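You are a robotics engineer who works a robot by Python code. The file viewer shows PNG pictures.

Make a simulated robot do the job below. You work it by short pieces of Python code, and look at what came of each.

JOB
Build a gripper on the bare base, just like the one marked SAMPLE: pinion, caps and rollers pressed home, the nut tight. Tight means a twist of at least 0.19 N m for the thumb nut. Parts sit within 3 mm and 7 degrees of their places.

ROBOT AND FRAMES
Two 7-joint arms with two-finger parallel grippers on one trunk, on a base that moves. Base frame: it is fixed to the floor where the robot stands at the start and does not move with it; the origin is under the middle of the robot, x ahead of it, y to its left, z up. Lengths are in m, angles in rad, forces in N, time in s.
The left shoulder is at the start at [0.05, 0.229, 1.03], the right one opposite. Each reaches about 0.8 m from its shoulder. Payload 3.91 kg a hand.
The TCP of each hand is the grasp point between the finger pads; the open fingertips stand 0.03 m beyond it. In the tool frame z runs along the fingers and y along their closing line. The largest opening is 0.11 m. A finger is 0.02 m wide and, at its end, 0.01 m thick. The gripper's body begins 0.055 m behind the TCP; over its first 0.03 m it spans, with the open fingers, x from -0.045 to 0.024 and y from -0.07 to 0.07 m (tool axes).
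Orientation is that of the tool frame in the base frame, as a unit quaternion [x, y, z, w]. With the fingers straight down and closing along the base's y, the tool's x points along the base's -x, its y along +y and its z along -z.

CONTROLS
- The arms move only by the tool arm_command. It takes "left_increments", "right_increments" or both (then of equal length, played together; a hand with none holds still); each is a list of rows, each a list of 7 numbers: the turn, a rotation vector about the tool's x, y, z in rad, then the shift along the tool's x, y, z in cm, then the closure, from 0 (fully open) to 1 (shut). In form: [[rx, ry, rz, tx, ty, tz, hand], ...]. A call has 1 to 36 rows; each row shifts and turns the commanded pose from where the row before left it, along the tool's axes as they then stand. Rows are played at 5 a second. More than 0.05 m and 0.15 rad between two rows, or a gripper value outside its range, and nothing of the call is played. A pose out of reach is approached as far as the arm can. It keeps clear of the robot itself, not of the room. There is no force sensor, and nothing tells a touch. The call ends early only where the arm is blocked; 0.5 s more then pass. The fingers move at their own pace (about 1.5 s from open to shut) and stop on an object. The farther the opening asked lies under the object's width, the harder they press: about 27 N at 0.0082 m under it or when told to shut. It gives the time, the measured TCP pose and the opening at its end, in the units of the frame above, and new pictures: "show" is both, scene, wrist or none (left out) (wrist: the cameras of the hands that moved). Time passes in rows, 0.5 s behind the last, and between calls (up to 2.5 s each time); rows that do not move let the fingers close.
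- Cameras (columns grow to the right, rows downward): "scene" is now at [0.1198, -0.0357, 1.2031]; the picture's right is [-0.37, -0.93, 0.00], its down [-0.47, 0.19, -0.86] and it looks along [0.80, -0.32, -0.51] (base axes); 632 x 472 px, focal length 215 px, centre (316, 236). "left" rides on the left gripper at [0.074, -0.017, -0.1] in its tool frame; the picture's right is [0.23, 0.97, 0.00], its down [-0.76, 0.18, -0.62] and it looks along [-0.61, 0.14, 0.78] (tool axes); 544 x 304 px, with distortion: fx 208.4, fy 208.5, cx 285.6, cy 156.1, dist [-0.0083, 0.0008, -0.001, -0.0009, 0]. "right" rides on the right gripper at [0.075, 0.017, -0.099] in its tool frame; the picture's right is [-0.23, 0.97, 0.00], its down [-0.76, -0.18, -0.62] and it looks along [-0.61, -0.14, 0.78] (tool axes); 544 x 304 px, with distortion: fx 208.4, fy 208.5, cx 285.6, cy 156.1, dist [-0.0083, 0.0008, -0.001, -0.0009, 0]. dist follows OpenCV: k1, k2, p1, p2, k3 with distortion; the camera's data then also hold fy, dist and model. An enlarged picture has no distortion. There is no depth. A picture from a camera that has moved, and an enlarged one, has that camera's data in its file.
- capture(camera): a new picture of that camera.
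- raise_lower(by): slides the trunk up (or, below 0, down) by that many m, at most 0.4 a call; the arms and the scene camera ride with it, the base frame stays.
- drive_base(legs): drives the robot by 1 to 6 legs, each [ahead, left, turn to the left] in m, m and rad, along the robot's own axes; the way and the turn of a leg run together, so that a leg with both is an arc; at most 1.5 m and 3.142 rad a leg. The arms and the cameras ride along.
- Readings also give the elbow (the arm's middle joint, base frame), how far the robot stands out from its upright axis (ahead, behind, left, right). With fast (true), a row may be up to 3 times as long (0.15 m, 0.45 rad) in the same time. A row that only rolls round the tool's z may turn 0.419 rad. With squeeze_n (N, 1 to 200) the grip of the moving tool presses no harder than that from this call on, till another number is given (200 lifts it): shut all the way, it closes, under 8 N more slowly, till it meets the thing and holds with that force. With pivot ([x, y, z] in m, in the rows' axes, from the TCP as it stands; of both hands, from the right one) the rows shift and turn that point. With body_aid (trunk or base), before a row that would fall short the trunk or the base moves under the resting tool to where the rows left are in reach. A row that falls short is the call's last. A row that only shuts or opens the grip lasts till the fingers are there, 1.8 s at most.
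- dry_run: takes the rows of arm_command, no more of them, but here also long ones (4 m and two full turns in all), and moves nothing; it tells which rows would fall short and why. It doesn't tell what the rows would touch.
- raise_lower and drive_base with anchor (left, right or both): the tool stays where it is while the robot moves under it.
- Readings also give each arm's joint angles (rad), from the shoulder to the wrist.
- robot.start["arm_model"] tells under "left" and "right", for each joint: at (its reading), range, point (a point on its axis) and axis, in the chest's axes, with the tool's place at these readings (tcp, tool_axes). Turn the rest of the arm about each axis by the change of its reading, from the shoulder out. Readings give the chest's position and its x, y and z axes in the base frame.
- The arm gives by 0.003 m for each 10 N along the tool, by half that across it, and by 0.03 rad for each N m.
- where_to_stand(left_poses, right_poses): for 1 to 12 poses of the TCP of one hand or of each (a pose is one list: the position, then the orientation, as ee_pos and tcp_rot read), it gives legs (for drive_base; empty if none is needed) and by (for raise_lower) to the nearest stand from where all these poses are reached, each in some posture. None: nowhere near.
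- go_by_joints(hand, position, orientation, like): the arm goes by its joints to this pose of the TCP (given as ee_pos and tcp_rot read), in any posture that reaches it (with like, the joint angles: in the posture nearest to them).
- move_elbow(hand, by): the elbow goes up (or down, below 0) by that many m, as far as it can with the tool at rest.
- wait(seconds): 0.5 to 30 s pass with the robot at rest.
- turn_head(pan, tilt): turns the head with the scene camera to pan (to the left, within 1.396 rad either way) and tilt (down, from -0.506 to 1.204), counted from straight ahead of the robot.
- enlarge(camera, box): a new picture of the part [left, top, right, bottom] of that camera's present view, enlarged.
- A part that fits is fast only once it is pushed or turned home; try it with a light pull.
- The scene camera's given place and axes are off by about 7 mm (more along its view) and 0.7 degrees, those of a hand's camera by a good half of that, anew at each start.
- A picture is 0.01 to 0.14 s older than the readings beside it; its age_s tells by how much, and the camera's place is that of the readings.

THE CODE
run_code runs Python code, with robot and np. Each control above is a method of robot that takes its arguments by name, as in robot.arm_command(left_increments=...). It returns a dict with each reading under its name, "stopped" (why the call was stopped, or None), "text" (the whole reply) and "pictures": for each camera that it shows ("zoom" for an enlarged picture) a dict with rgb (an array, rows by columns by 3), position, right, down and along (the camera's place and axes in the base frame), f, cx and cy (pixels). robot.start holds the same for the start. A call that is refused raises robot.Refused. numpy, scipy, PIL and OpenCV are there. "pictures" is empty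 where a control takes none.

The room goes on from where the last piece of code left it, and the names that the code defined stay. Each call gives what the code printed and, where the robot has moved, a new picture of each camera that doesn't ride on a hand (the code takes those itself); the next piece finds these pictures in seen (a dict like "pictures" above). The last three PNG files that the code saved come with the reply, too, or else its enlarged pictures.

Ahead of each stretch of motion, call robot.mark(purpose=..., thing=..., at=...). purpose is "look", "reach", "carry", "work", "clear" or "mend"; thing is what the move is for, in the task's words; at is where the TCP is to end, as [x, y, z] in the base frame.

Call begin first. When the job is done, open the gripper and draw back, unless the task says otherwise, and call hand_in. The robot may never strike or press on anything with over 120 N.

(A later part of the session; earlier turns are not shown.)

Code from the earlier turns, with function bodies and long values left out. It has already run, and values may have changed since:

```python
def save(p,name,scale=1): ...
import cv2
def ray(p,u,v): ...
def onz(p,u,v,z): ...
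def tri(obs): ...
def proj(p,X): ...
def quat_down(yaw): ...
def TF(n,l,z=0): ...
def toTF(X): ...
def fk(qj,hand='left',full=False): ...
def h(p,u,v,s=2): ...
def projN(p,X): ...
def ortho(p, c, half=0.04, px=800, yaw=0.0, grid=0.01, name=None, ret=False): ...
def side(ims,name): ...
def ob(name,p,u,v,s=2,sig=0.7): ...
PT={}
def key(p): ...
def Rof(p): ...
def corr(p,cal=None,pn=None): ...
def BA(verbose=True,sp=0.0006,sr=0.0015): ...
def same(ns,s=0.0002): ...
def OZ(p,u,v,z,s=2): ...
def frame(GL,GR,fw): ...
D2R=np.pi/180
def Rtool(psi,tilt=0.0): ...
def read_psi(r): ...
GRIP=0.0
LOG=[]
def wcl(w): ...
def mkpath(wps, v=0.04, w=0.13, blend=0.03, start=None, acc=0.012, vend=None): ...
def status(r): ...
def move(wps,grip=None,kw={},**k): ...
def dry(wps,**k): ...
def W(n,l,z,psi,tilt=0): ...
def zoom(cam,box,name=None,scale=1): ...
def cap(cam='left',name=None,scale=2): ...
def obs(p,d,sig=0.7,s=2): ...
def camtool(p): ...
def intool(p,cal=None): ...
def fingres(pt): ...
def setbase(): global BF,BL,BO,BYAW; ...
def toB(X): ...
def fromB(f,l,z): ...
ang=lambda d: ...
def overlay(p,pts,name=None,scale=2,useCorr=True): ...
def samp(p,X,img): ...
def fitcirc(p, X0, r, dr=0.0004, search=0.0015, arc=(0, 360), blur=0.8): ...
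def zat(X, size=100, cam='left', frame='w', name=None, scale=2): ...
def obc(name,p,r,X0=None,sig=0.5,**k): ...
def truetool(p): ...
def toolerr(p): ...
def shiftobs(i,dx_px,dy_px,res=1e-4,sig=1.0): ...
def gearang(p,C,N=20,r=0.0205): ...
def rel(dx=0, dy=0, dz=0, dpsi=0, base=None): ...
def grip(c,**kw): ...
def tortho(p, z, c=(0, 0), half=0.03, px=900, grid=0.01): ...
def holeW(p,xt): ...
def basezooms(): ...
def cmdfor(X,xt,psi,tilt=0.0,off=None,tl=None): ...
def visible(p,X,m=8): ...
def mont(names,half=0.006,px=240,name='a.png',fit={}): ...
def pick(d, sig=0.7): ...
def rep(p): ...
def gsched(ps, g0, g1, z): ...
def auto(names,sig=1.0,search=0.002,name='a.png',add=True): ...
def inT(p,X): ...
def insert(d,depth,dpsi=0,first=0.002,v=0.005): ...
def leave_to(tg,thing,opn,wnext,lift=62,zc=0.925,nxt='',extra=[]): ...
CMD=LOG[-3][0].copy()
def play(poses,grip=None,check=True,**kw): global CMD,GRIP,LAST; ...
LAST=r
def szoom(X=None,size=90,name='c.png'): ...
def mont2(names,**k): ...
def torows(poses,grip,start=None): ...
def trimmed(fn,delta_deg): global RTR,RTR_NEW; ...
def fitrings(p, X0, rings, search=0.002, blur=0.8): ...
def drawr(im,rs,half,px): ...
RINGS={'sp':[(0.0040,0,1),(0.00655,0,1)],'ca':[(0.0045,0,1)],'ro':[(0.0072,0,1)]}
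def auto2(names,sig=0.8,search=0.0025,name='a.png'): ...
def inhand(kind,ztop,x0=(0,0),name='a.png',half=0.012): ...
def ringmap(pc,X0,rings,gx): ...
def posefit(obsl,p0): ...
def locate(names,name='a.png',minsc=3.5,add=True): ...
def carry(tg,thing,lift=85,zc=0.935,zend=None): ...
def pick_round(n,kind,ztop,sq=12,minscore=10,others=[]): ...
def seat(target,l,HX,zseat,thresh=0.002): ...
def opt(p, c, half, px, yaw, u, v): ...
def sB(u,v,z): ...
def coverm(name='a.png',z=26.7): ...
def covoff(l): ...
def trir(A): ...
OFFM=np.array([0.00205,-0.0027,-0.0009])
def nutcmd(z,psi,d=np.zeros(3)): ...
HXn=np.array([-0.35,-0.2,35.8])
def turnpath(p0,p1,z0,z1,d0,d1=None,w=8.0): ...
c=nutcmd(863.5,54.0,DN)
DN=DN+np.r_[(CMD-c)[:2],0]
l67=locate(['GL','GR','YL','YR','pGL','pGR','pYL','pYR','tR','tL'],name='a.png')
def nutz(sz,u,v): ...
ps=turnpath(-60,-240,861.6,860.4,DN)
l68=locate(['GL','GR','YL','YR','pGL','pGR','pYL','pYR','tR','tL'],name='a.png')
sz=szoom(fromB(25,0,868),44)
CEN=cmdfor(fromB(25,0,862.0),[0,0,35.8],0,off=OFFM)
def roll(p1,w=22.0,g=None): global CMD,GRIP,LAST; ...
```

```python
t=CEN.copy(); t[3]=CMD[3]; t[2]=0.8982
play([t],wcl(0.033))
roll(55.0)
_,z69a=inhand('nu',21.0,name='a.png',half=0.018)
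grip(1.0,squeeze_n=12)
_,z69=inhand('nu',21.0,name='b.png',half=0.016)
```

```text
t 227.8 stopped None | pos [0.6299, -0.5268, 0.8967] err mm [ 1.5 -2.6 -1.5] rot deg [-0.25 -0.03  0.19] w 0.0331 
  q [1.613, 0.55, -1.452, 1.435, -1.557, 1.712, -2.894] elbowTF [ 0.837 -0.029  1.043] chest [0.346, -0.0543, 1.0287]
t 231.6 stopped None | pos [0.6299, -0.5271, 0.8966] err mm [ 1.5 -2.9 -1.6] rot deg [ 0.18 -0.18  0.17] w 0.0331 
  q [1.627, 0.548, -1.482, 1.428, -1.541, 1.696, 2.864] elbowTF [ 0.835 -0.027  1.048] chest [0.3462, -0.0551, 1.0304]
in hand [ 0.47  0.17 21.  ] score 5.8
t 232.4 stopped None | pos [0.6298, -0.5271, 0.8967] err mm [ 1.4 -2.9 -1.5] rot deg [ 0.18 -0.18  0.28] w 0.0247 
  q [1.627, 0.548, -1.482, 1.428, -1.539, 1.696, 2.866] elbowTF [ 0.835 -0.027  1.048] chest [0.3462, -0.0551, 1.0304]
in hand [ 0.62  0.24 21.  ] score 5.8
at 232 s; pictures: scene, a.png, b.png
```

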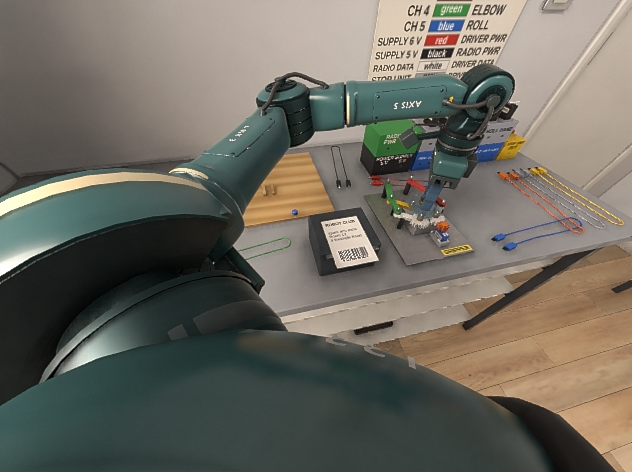

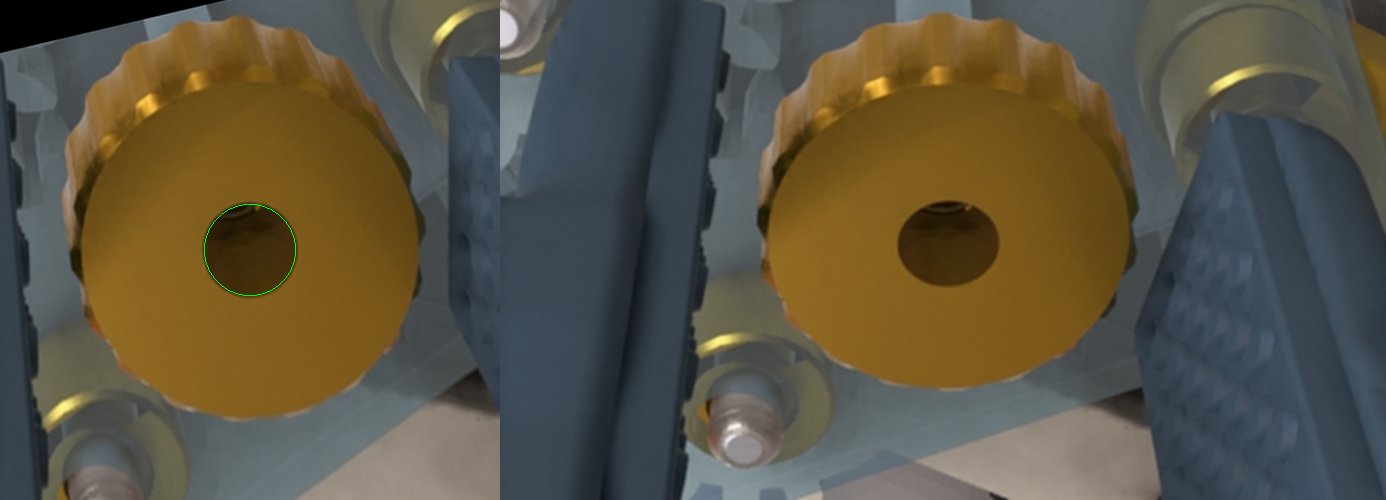

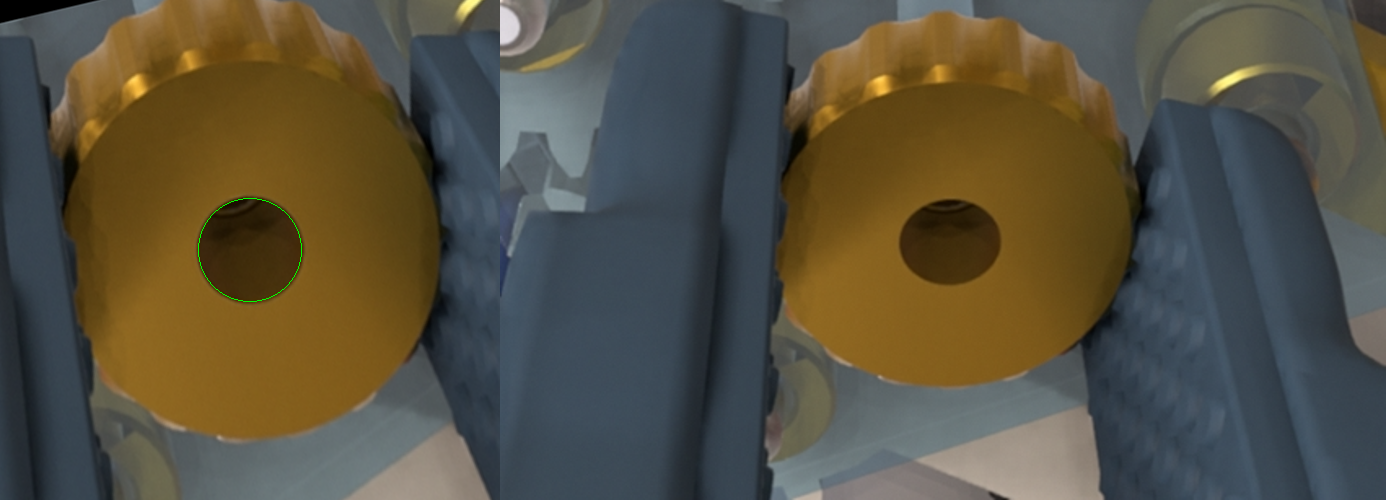

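```python
roll(-275.0,w=17)
_,z70=inhand('nu',21.0,name='b.png',half=0.016)
l70=locate(['GL','GR','YL','YR','pGL','pGR','pYL','pYR','tR','tL'],name='a.png')
print(toB(holeW(l70,_)))
sz=szoom(fromB(25,0,868),44)
```

```text
t 237.7 stopped None | pos [0.6291, -0.5284, 0.8956] err mm [ 0.7 -4.2 -2.6] rot deg [-0.25 -0.03  0.09] w 0.0247 
  q [1.6, 0.55, -1.436, 1.435, -1.567, 1.719, -2.896] elbowTF [ 0.838 -0.026  1.042] chest [0.3459, -0.0545, 1.0291]
in hand [ 0.2   0.24 21.  ] score 4.5
used ['GL', 'YL', 'pGL'] of 10 res [0.6 0.7 1.7]
toolerr [ 1.48 -3.75 -2.16] [-0.23 -0.16 -0.04] PN [ 0.46  0.67  0.68  0.72 -0.13 -1.58]
[ 25.3017  -1.4632 875.043 ]
at 238 s; pictures: scene, b.png, a.png, c.png
```

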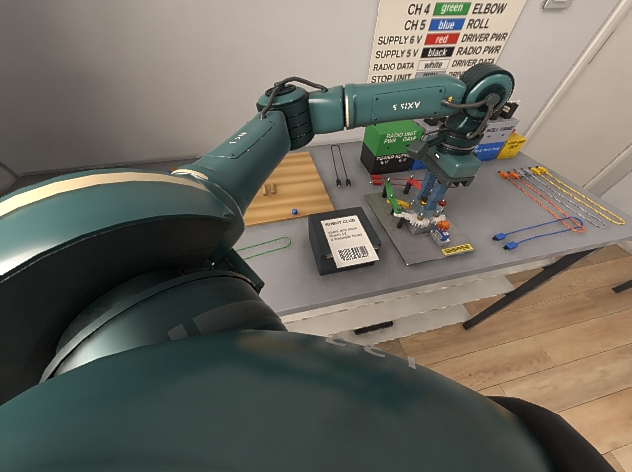

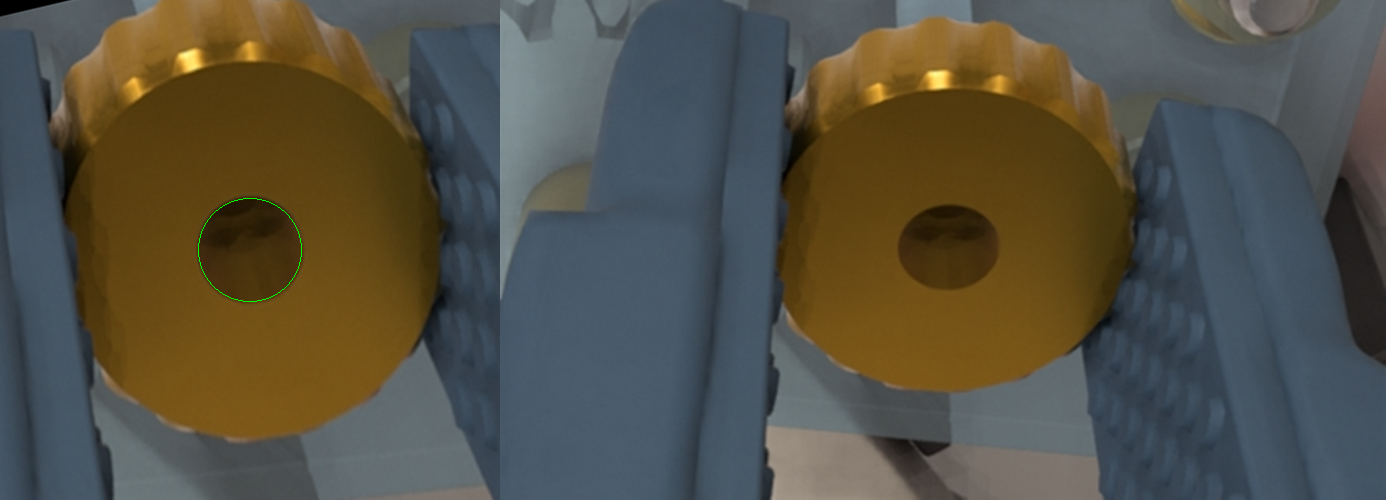

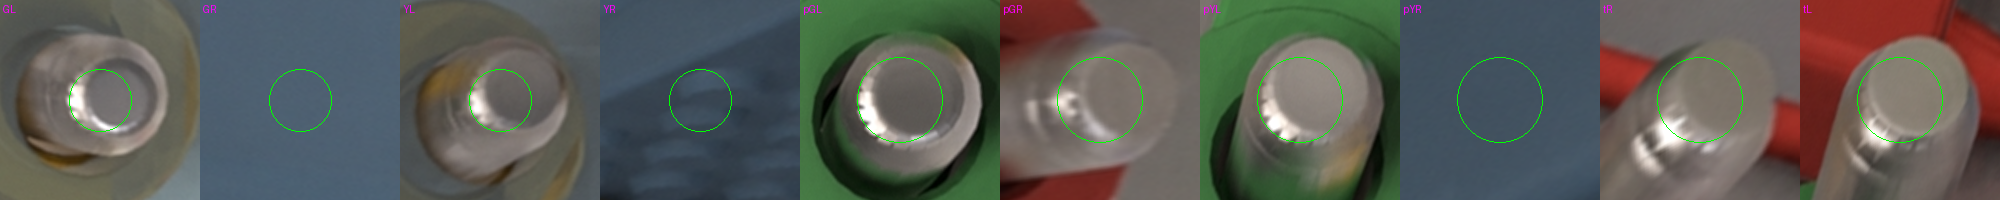

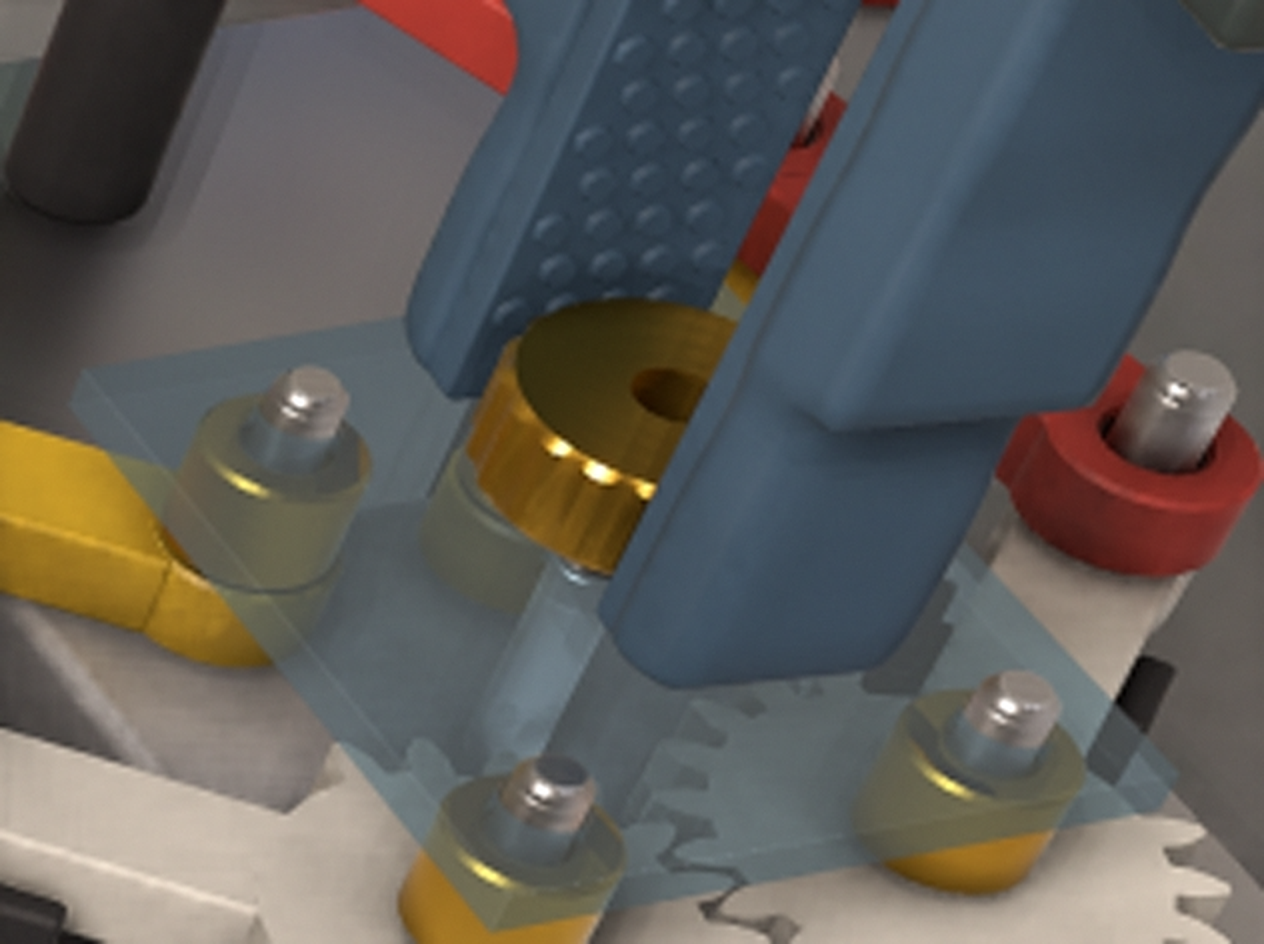

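```python
print(nutz(sz,677,395))
pc=corr(sz)
for n,(u,v) in dict(YL=(311,383),GL=(556,775),GR=(1020,690),pGR=(1192,368)).items(): print(n,sB(u,v,toB(PT[n])[2])-np.round(toB(PT[n]),2))
t=CEN.copy(); t[3]=CMD[3]; t[2]=0.8978
play([t],wcl(0.033))
roll(55.0)
grip(1.0)
_,z71=inhand('nu',21.0,name='a.png',half=0.016)
roll(-60.0,w=17)
_,z72=inhand('nu',21.0,name='b.png',half=0.016)
sz=szoom(fromB(25,0,868),44)
```

```text
[ 24.67  -0.31 875.98]
YL [ 0.31 -0.18  0.  ]
GL [-0.36  0.08  0.  ]
GR [-0.12 -0.04  0.  ]
pGR [ 0.6  -0.38  0.  ]
t 238.9 stopped None | pos [0.6291, -0.5286, 0.8957] err mm [ 0.7 -4.4 -2.1] rot deg [-0.25 -0.03  0.09] w 0.0336 
  q [1.6, 0.548, -1.436, 1.433, -1.567, 1.719, -2.897] elbowTF [ 0.838 -0.026  1.042] chest [0.3458, -0.0544, 1.0291]
t 242.7 stopped None | pos [0.6286, -0.5261, 0.8953] err mm [ 0.2 -1.9 -2.5] rot deg [-0.22 -0.07 -0.08] w 0.0336 
  q [1.623, 0.552, -1.484, 1.438, -1.545, 1.688, 2.868] elbowTF [ 0.837 -0.026  1.048] chest [0.3472, -0.0545, 1.0324]
t 243.6 stopped None | pos [0.6289, -0.5265, 0.8953] err mm [ 0.5 -2.3 -2.5] rot deg [-0.36 -0.    0.28] w 0.0245 
  q [1.623, 0.553, -1.484, 1.438, -1.545, 1.686, 2.869] elbowTF [ 0.837 -0.026  1.048] chest [0.3472, -0.0547, 1.0324]
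in hand [ 0.58  0.34 21.  ] score 5.9
t 245.8 stopped None | pos [0.6306, -0.5252, 0.8943] err mm [ 2.2 -1.  -3.5] rot deg [ 0.43 -0.2   0.11] w 0.0245 
  q [1.606, 0.546, -1.456, 1.431, -1.557, 1.714, 0.857] elbowTF [ 0.834 -0.026  1.046] chest [0.3474, -0.0543, 1.0324]
in hand [ 0.49  0.28 21.  ] score 9.2
at 246 s; pictures: scene, a.png, b.png, c.png
```

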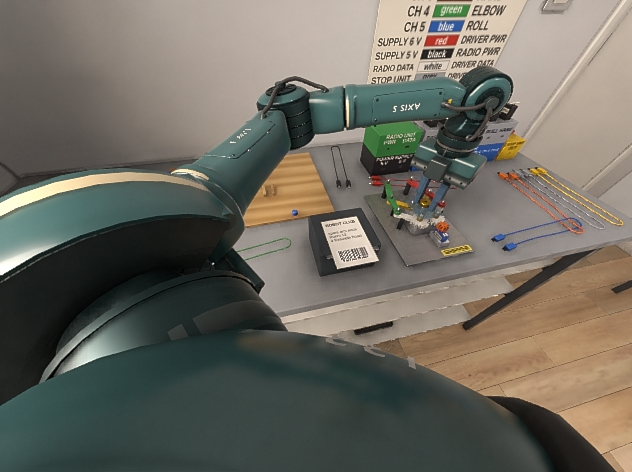

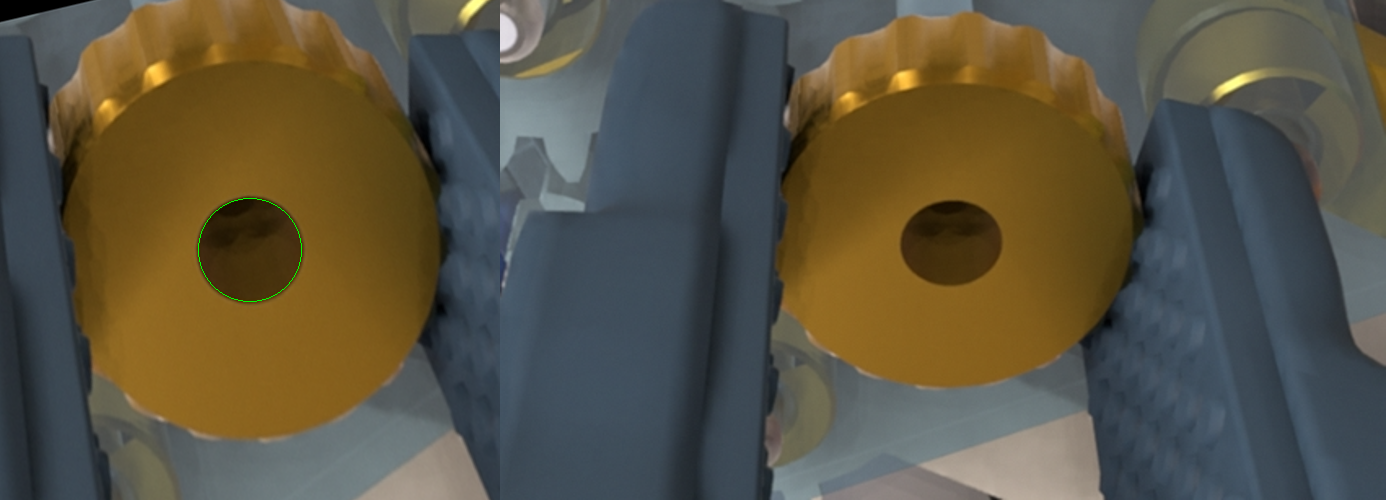

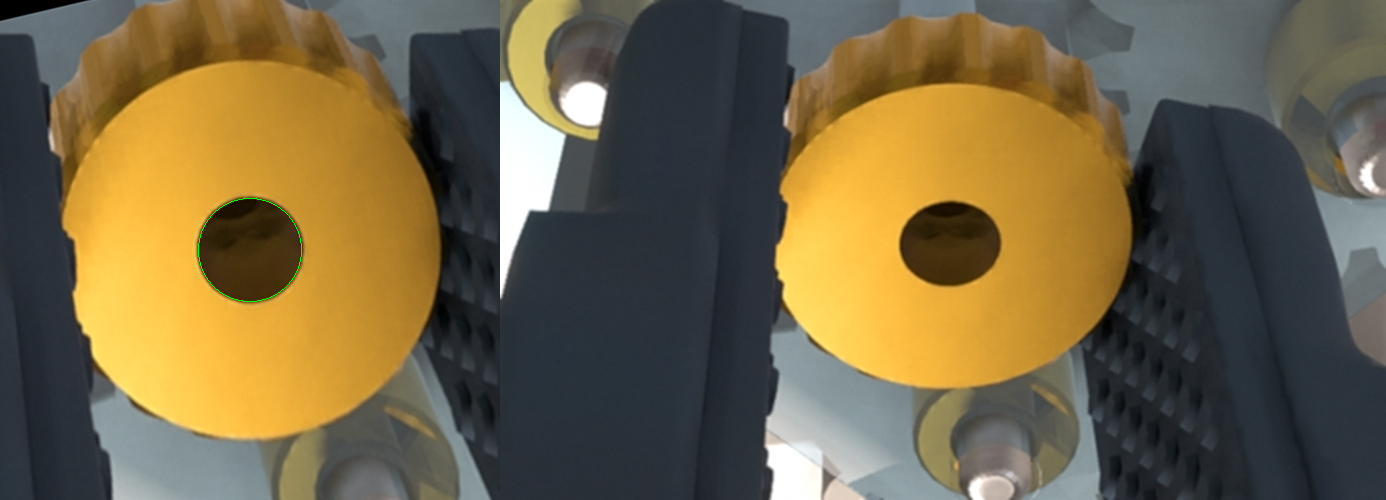

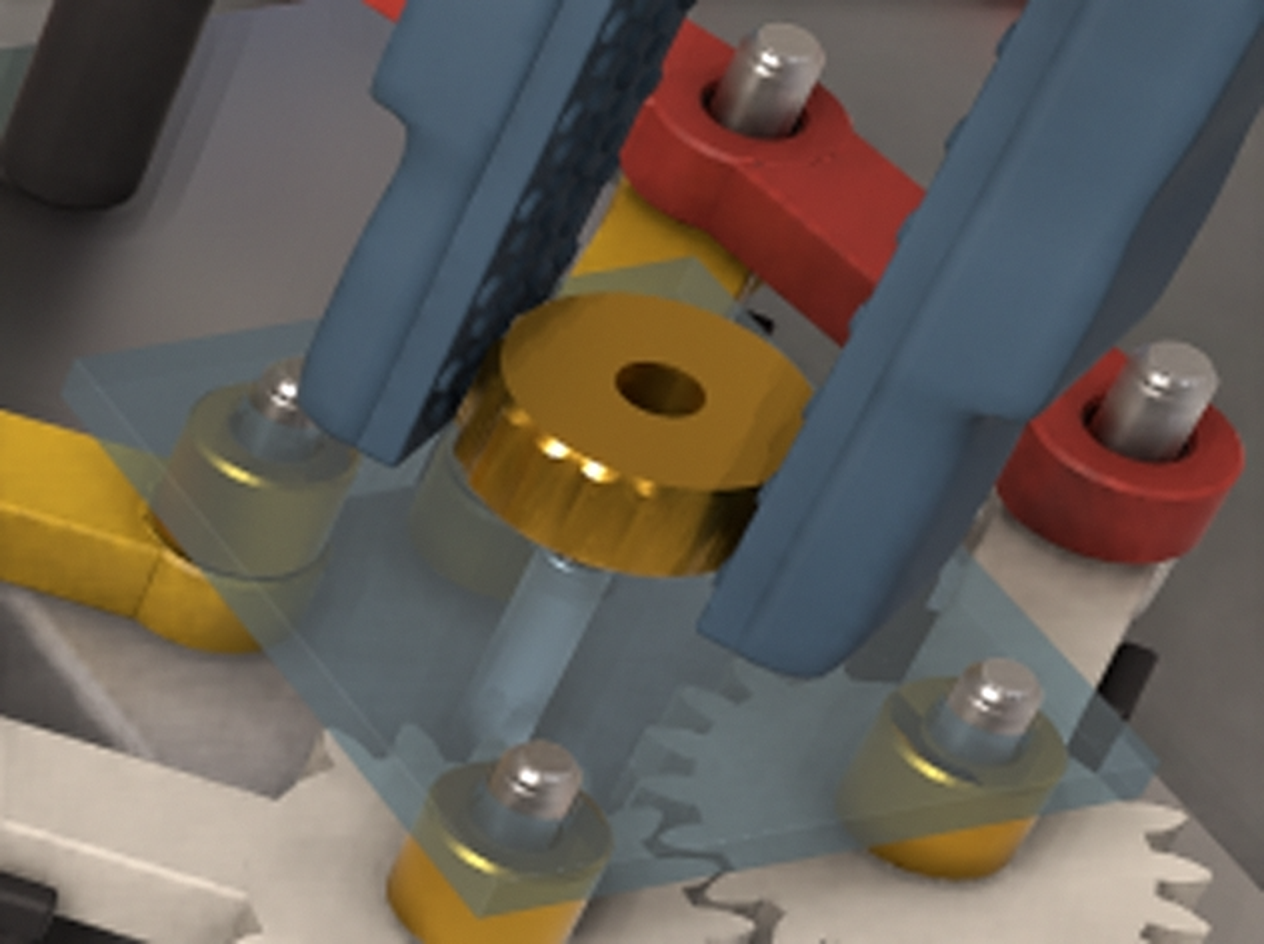

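```python
print(nutz(sz,660,389))
roll(-240.0,w=14)
_,z73=inhand('nu',21.0,name='b.png',half=0.016)
sz=szoom(fromB(25,0,868),44)
```

```text
[ 24.85  -0.14 875.59]
t 249.1 stopped None | pos [0.6292, -0.5281, 0.8937] err mm [ 0.8 -3.9 -4.1] rot deg [-0.07 -0.09  0.11] w 0.0245 
  q [1.588, 0.55, -1.429, 1.435, -1.58, 1.721, -2.285] elbowTF [ 0.837 -0.028  1.039] chest [0.3474, -0.0548, 1.0324]
in hand [ 0.38  0.3  21.  ] score 5.2
at 249 s; pictures: scene, b.png, c.png
```

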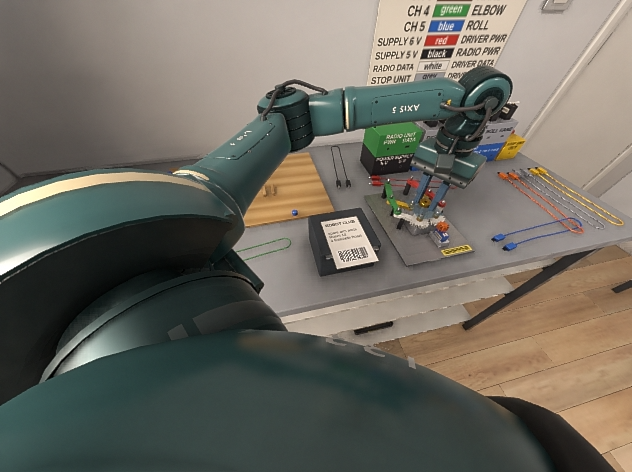

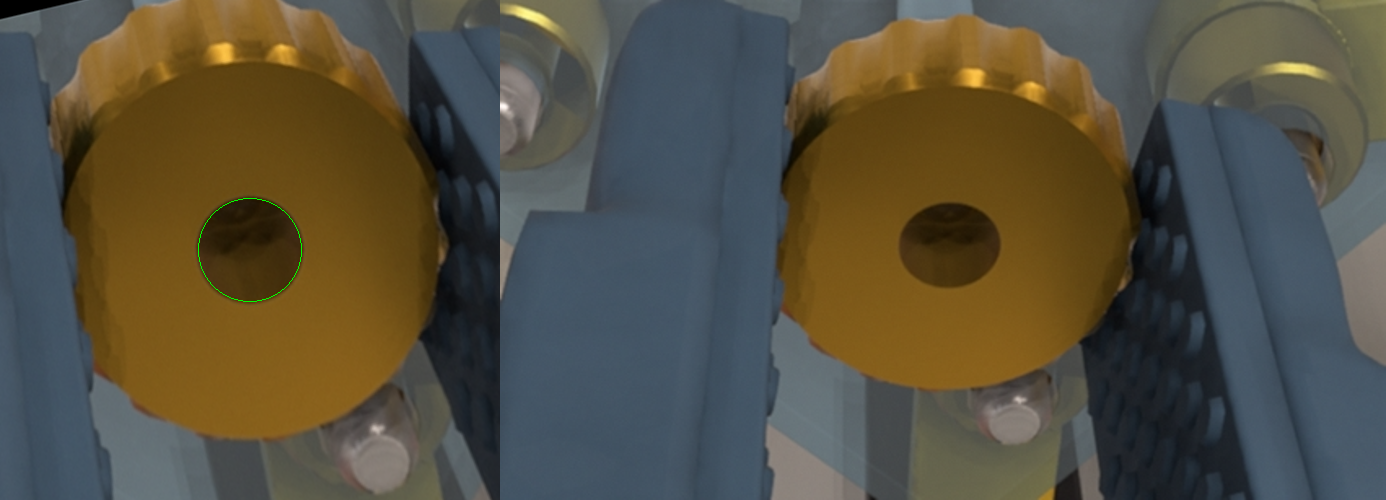

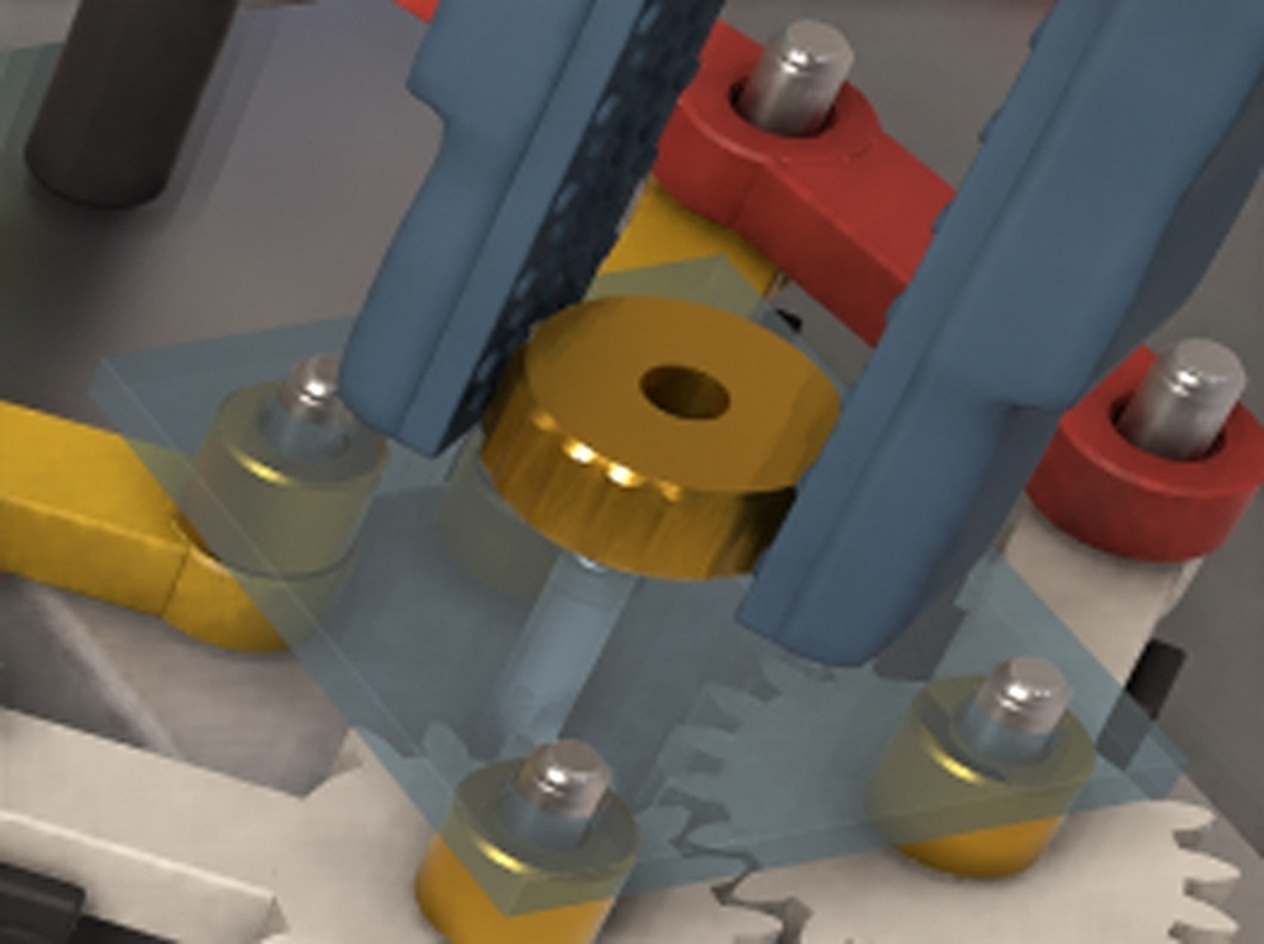

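```python
print(nutz(sz,685,392))
def knurl(p,c=None,zb=28.6):
    it=intool(p)
    if c is None: c=fitrings(it,np.array([0.5,0.3,21.0])/1000,RINGS['nu'],0.0015)[0]*1000
    a=np.deg2rad(np.arange(-40,40,0.5)); r=np.arange(11.0,15.0,0.04)
    X=np.stack([c[0]+r[None,:]*np.cos(a)[:,None],c[1]-r[None,:]*np.sin(a)[:,None],np.full((len(a),len(r)),zb)],-1)/1000
    uv=projN(it,X).astype(np.float32); im=cv2.remap(p['rgb'],uv[...,0],uv[...,1],cv2.INTER_CUBIC).astype(float)
    s=(im[...,0]-im[...,2])/(im.sum(-1)+30); m=np.clip((s-0.06)/0.08,0,1); R=11+m.sum(1)*0.04
    R=R-np.polyval(np.polyfit(a,R,2),a); w=np.hanning(len(a))
    return a,R,w
for nm in ('z69','z70','z71','z72','z73'):
    a,R,w=knurl(globals()[nm]); print(nm,[(N,round(abs((R*w*np.exp(-1j*N*a)).sum()),1),round(np.angle((R*w*np.exp(-1j*N*a)).sum())/N/D2R,1)) for N in (16,18,20,22,24)])
def basepic(): return zoom('scene',[380,225,480,275])
b0=basepic(); save(b0,'a.png',1)
```

```text
[ 24.77  -0.21 875.21]
z69 [(16, np.float64(10.3), np.float64(3.4)), (18, np.float64(12.7), np.float64(3.4)), (20, np.float64(12.1), np.float64(3.2)), (22, np.float64(8.8), np.float64(3.0)), (24, np.float64(4.6), np.float64(2.9))]
z70 [(16, np.float64(10.1), np.float64(1.5)), (18, np.float64(12.7), np.float64(1.6)), (20, np.float64(12.1), np.float64(1.7)), (22, np.float64(8.7), np.float64(1.6)), (24, np.float64(4.5), np.float64(1.5))]
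z71 [(16, np.float64(10.2), np.float64(-9.8)), (18, np.float64(13.3), np.float64(-8.3)), (20, np.float64(13.0), np.float64(-7.2)), (22, np.float64(9.8), np.float64(-6.2)), (24, np.float64(5.3), np.float64(-5.2))]
z72 [(16, np.float64(9.9), np.float64(-9.9)), (18, np.float64(13.0), np.float64(-8.4)), (20, np.float64(12.8), np.float64(-7.3)), (22, np.float64(9.6), np.float64(-6.3)), (24, np.float64(5.3), np.float64(-5.3))]
z73 [(16, np.float64(10.1), np.float64(-10.8)), (18, np.float64(13.0), np.float64(-9.2)), (20, np.float64(12.6), np.float64(-8.0)), (22, np.float64(9.4), np.float64(-7.0)), (24, np.float64(5.2), np.float64(-5.9))]
at 249 s; pictures: a.png
```

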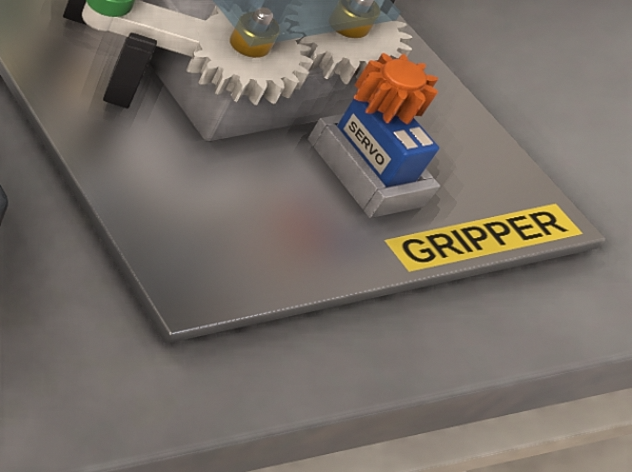

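```python
def label():
    p=basepic(); r=p['rgb'].astype(float); m=(r[...,0]-r[...,2]>70)&(r[...,1]>0.75*r[...,0]); m[:150]=False
    from scipy.ndimage import binary_closing,binary_fill_holes
    m=binary_fill_holes(binary_closing(m,iterations=4)); v,u=np.nonzero(m)
    return np.round(toB(onz(corr(p),u.mean(),v.mean(),0.8085))[:2],2)
def kph(name=None):
    p=zat(np.array([0,0,21])/1000,90,frame='t',name=name); a,R,w=knurl(p); c=(R*w*np.exp(-18j*a)).sum(); return -np.angle(c)/18/D2R,abs(c)
L0=label(); print(L0,kph())
def steps(pend,step=25.0):
    k0=kph()[0]
    while CMD[3]>pend+1e-6:
        roll(max(pend,CMD[3]-step),w=10); k,q=kph(); d=(k-k0+3)%20-3; L=label(); k0=k
        print('   psi',CMD[3],'slip %.1f q %.1f'%(d,q),'base',L-L0)
        if d>2.0 or np.linalg.norm(L-L0)>2.5: return True
    return False
hit=steps(-275.0,35)
if not hit:
    t=CEN.copy(); t[3]=CMD[3]; t[2]=0.8978
    play([t],wcl(0.033)); roll(55.0); grip(1.0)
    hit=steps(-275.0,33)
_,z74=inhand('nu',21.0,name='b.png',half=0.016)
sz=szoom(fromB(25,0,868),44)
```

```text
[-74.17 -42.77] (np.float64(9.217645626509318), np.float64(12.971934373885754))
t 250.7 stopped None | pos [0.6287, -0.528, 0.8936] err mm [ 0.3 -3.8 -4.2] rot deg [-0.22  0.13  0.03] w 0.0245 
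  q [1.585, 0.55, -1.426, 1.436, -1.581, 1.721, -2.897] elbowTF [ 0.837 -0.028  1.039] chest [0.3474, -0.0548, 1.0324]
   psi -275.0 slip -0.2 q 12.8 base [-0.06 -0.02]
t 251.2 stopped None | pos [0.6297, -0.527, 0.8952] err mm [ 1.3 -2.8 -2.6] rot deg [-0.22  0.13 -0.07] w 0.0332 
  q [1.587, 0.548, -1.424, 1.438, -1.58, 1.723, -2.896] elbowTF [ 0.837 -0.028  1.039] chest [0.3472, -0.0546, 1.0325]
t 255.0 stopped None | pos [0.6295, -0.5267, 0.8951] err mm [ 1.1 -2.5 -2.7] rot deg [-0.07 -0.15  0.28] w 0.0332 
  q [1.649, 0.552, -1.515, 1.436, -1.522, 1.677, 2.869] elbowTF [ 0.833 -0.026  1.052] chest [0.348, -0.0556, 1.0292]
t 256.1 stopped None | pos [0.6301, -0.5263, 0.8961] err mm [ 1.7 -2.1 -1.7] rot deg [0.07 0.15 0.17] w 0.0245 
  q [1.649, 0.552, -1.513, 1.431, -1.518, 1.679, 2.866] elbowTF [ 0.833 -0.026  1.052] chest [0.348, -0.0556, 1.0292]
t 257.7 stopped None | pos [0.63, -0.526, 0.896] err mm [ 1.6 -1.8 -1.8] rot deg [-0.11 -0.    0.06] w 0.0245 
  q [1.641, 0.552, -1.499, 1.431, -1.525, 1.686, 2.285] elbowTF [ 0.835 -0.027  1.048] chest [0.348, -0.0555, 1.0293]
   psi 22.0 slip -0.1 q 13.2 base [-0.04  0.1 ]
t 259.2 stopped None | pos [0.6292, -0.5264, 0.8949] err mm [ 0.8 -2.2 -2.9] rot deg [ 0.14  0.08 -0.24] w 0.0245 
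  q [1.632, 0.55, -1.487, 1.429, -1.534, 1.695, 1.707] elbowTF [ 0.833 -0.026  1.048] chest [0.348, -0.0552, 1.0293]
   psi -11.0 slip -0.0 q 13.2 base [-0.07  0.04]
t 260.6 stopped None | pos [0.6294, -0.5262, 0.8947] err mm [ 1.  -2.  -3.1] rot deg [ 0.2  -0.12  0.18] w 0.0245 
  q [1.625, 0.55, -1.478, 1.431, -1.541, 1.702, 1.138] elbowTF [ 0.84  -0.027  1.045] chest [0.348, -0.0553, 1.0292]
   psi -44.0 slip -0.1 q 13.3 base [-0.11  0.03]
t 262.1 stopped None | pos [0.6297, -0.5262, 0.8946] err mm [ 1.3 -2.  -3.2] rot deg [ 0.15 -0.33  0.23] w 0.0245 
  q [1.62, 0.548, -1.47, 1.431, -1.546, 1.709, 0.562] elbowTF [ 0.837 -0.029  1.044] chest [0.3481, -0.0555, 1.0292]
   psi -77.0 slip 0.1 q 13.0 base [-0.09  0.1 ]
t 263.6 stopped None | pos [0.6311, -0.5255, 0.8948] err mm [ 2.7 -1.3 -3. ] rot deg [ 0.2  -0.15  0.08] w 0.0245 
  q [1.614, 0.548, -1.461, 1.431, -1.555, 1.712, -0.017] elbowTF [ 0.836 -0.028  1.043] chest [0.3481, -0.0554, 1.0292]
   psi -110.0 slip 0.1 q 13.1 base [-0.15  0.07]
t 265.1 stopped None | pos [0.6311, -0.5257, 0.8947] err mm [ 2.7 -1.5 -3.1] rot deg [ 0.19 -0.43  0.17] w 0.0245 
  q [1.611, 0.548, -1.454, 1.431, -1.56, 1.716, -0.588] elbowTF [ 0.835 -0.031  1.043] chest [0.3482, -0.0555, 1.0292]
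   psi -143.0 slip 0.2 q 13.6 base [-0.03  0.12]
t 266.5 stopped None | pos [0.6311, -0.5259, 0.8945] err mm [ 2.7 -1.7 -3.3] rot deg [ 0.06 -0.47  0.03] w 0.0245 
  q [1.606, 0.546, -1.449, 1.429, -1.564, 1.719, -1.169] elbowTF [ 0.834 -0.029  1.043] chest [0.3482, -0.0555, 1.0292]
   psi -176.0 slip 0.3 q 13.1 base [-0.02  0.07]
t 268.0 stopped None | pos [0.631, -0.526, 0.8945] err mm [ 2.6 -1.8 -3.3] rot deg [ 0.06 -0.15  0.31] w 0.0245 
  q [1.6, 0.546, -1.442, 1.428, -1.566, 1.723, -1.742] elbowTF [ 0.837 -0.029  1.04 ] chest [0.3482, -0.0555, 1.0292]
   psi -209.0 slip 0.2 q 13.1 base [-0.04  0.04]
t 269.8 stopped None | pos [0.6309, -0.526, 0.8944] err mm [ 2.5 -1.8 -3.4] rot deg [ 0.02 -0.16  0.07] w 0.0245 
  q [1.597, 0.546, -1.436, 1.431, -1.571, 1.723, -2.321] elbowTF [ 0.831 -0.03   1.042] chest [0.3482, -0.0555, 1.0292]
   psi -242.0 slip -0.0 q 12.8 base [-0.1   0.12]
t 271.2 stopped None | pos [0.6289, -0.5268, 0.8947] err mm [ 0.5 -2.6 -3.1] rot deg [ 0.03 -0.25  0.19] w 0.0245 
  q [1.62, 0.548, -1.464, 1.431, -1.552, 1.71, -2.896] elbowTF [ 0.837 -0.03   1.041] chest [0.3466, -0.0542, 1.0276]
   psi -275.0 slip 0.0 q 12.9 base [-0.1   0.09]
in hand [ 0.5   0.05 21.  ] score 4.8
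at 271 s; pictures: scene, b.png, c.png
```

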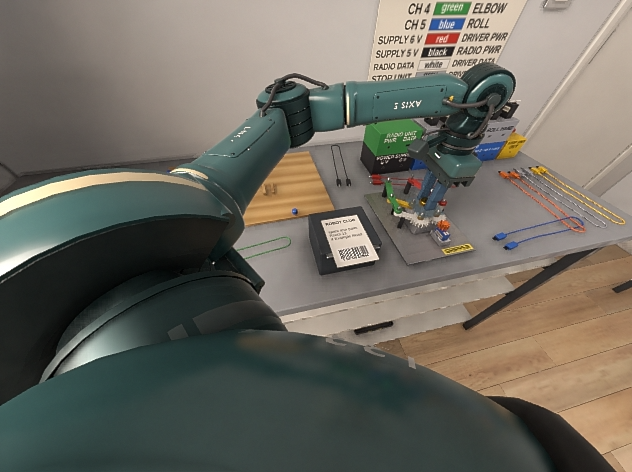

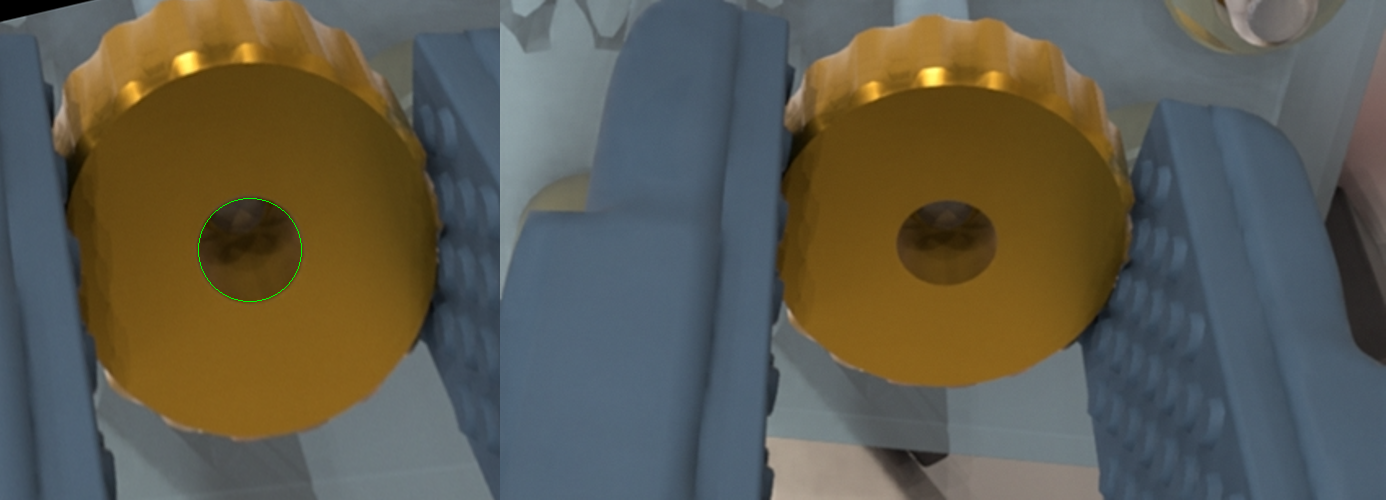

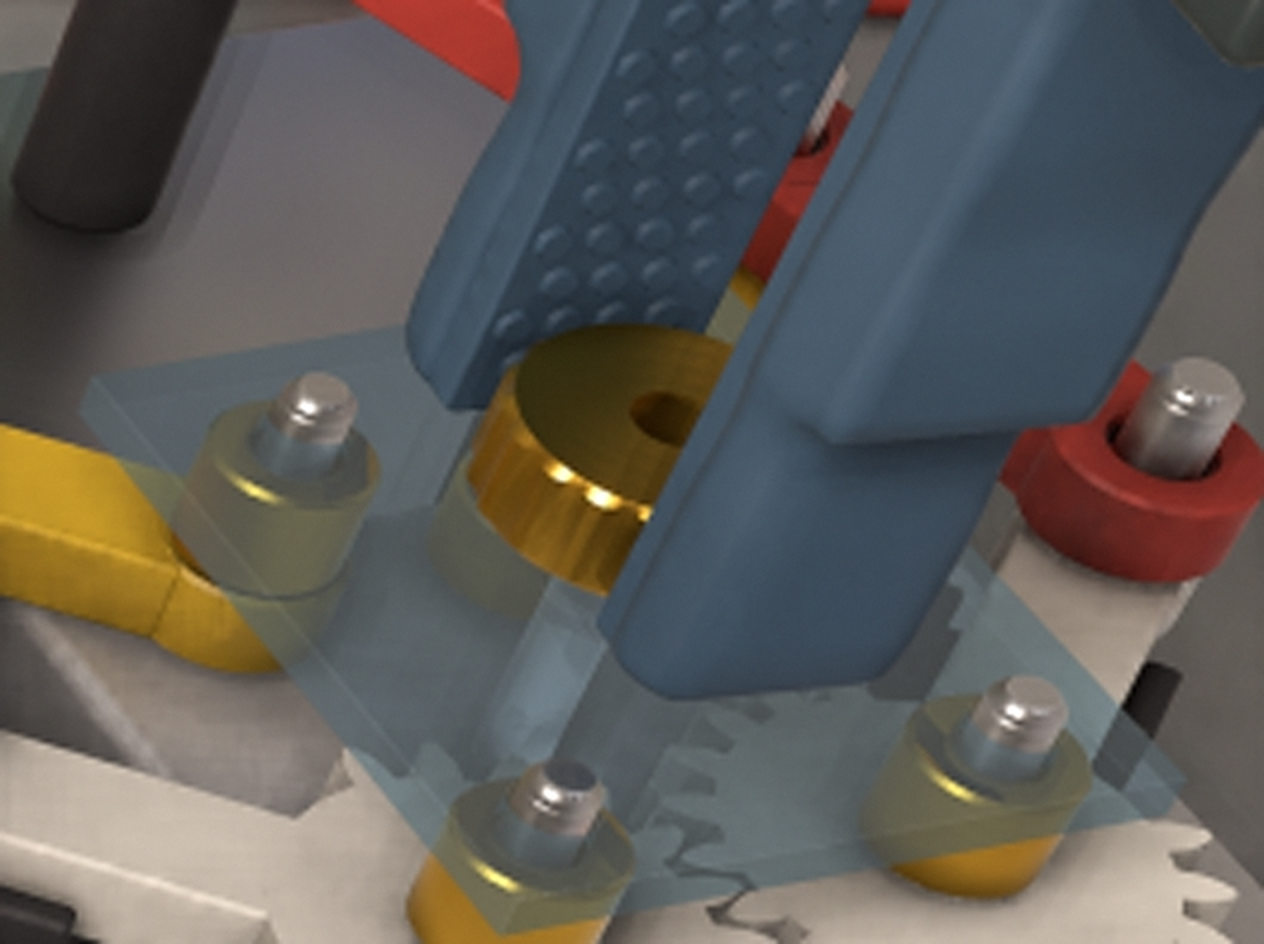

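```python
print(nutz(sz,674,419))
t=CEN.copy(); t[3]=CMD[3]; t[2]=0.8974
play([t],wcl(0.033)); roll(55.0); grip(1.0)
hit=steps(-275.0,33)
_,z75=inhand('nu',21.0,name='b.png',half=0.016)
sz=szoom(fromB(25,0,868),44)
```

```text
[ 24.8   -0.19 874.12]
t 271.9 stopped None | pos [0.6286, -0.5269, 0.8947] err mm [ 0.2 -2.7 -2.7] rot deg [ 0.03 -0.25 -0.07] w 0.0334 
  q [1.62, 0.548, -1.464, 1.431, -1.552, 1.71, -2.897] elbowTF [ 0.837 -0.03   1.041] chest [0.3464, -0.0544, 1.0276]
t 275.7 stopped None | pos [0.6287, -0.527, 0.8949] err mm [ 0.3 -2.8 -2.5] rot deg [0.   0.   0.06] w 0.0334 
  q [1.628, 0.55, -1.477, 1.429, -1.538, 1.7, 2.862] elbowTF [ 0.834 -0.027  1.048] chest [0.3464, -0.0543, 1.0272]
t 276.6 stopped None | pos [0.6286, -0.527, 0.8948] err mm [ 0.2 -2.8 -2.6] rot deg [-0.04  0.11  0.28] w 0.0245 
  q [1.628, 0.548, -1.478, 1.428, -1.538, 1.7, 2.864] elbowTF [ 0.835 -0.027  1.046] chest [0.3464, -0.0543, 1.0272]
t 278.2 stopped None | pos [0.6285, -0.5267, 0.8947] err mm [ 0.1 -2.5 -2.7] rot deg [0.11 0.   0.18] w 0.0245 
  q [1.637, 0.55, -1.494, 1.431, -1.529, 1.691, 2.288] elbowTF [ 0.832 -0.026  1.048] chest [0.3464, -0.0543, 1.028]
   psi 22.0 slip -0.0 q 13.2 base [-0.1   0.02]
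t 279.7 stopped None | pos [0.6285, -0.5263, 0.8946] err mm [ 0.1 -2.1 -2.8] rot deg [ 0.   -0.   -0.13] w 0.0245 
  q [1.63, 0.55, -1.482, 1.433, -1.536, 1.698, 1.71] elbowTF [ 0.836 -0.029  1.046] chest [0.3464, -0.0543, 1.028]
   psi -11.0 slip -0.0 q 13.1 base [-0.01  0.05]
t 281.1 stopped None | pos [0.6286, -0.5248, 0.8935] err mm [ 0.2 -0.6 -3.9] rot deg [ 0.04 -0.16  0.28] w 0.0245 
  q [1.623, 0.552, -1.471, 1.435, -1.543, 1.703, 1.14] elbowTF [ 0.839 -0.028  1.045] chest [0.3465, -0.0542, 1.028]
   psi -44.0 slip 0.2 q 13.2 base [-0.09  0.05]
t 282.6 stopped None | pos [0.629, -0.5247, 0.8935] err mm [ 0.6 -0.5 -3.9] rot deg [ 0.08 -0.08  0.39] w 0.0245 
  q [1.618, 0.552, -1.464, 1.435, -1.55, 1.709, 0.565] elbowTF [ 0.838 -0.026  1.045] chest [0.3465, -0.0542, 1.028]
   psi -77.0 slip 0.6 q 13.1 base [-0.03  0.04]
t 284.2 stopped None | pos [0.6295, -0.5282, 0.8939] err mm [ 1.1 -4.  -3.5] rot deg [-0.   -0.    0.34] w 0.0249 
  q [1.613, 0.548, -1.456, 1.429, -1.555, 1.714, -0.01] elbowTF [ 0.84  -0.027  1.042] chest [0.3466, -0.0546, 1.028]
   psi -110.0 slip 7.7 q 12.8 base [-0.18  0.09]
in hand [-0.16 -0.05 21.  ] score 10.5
at 284 s; pictures: scene, b.png, c.png
```

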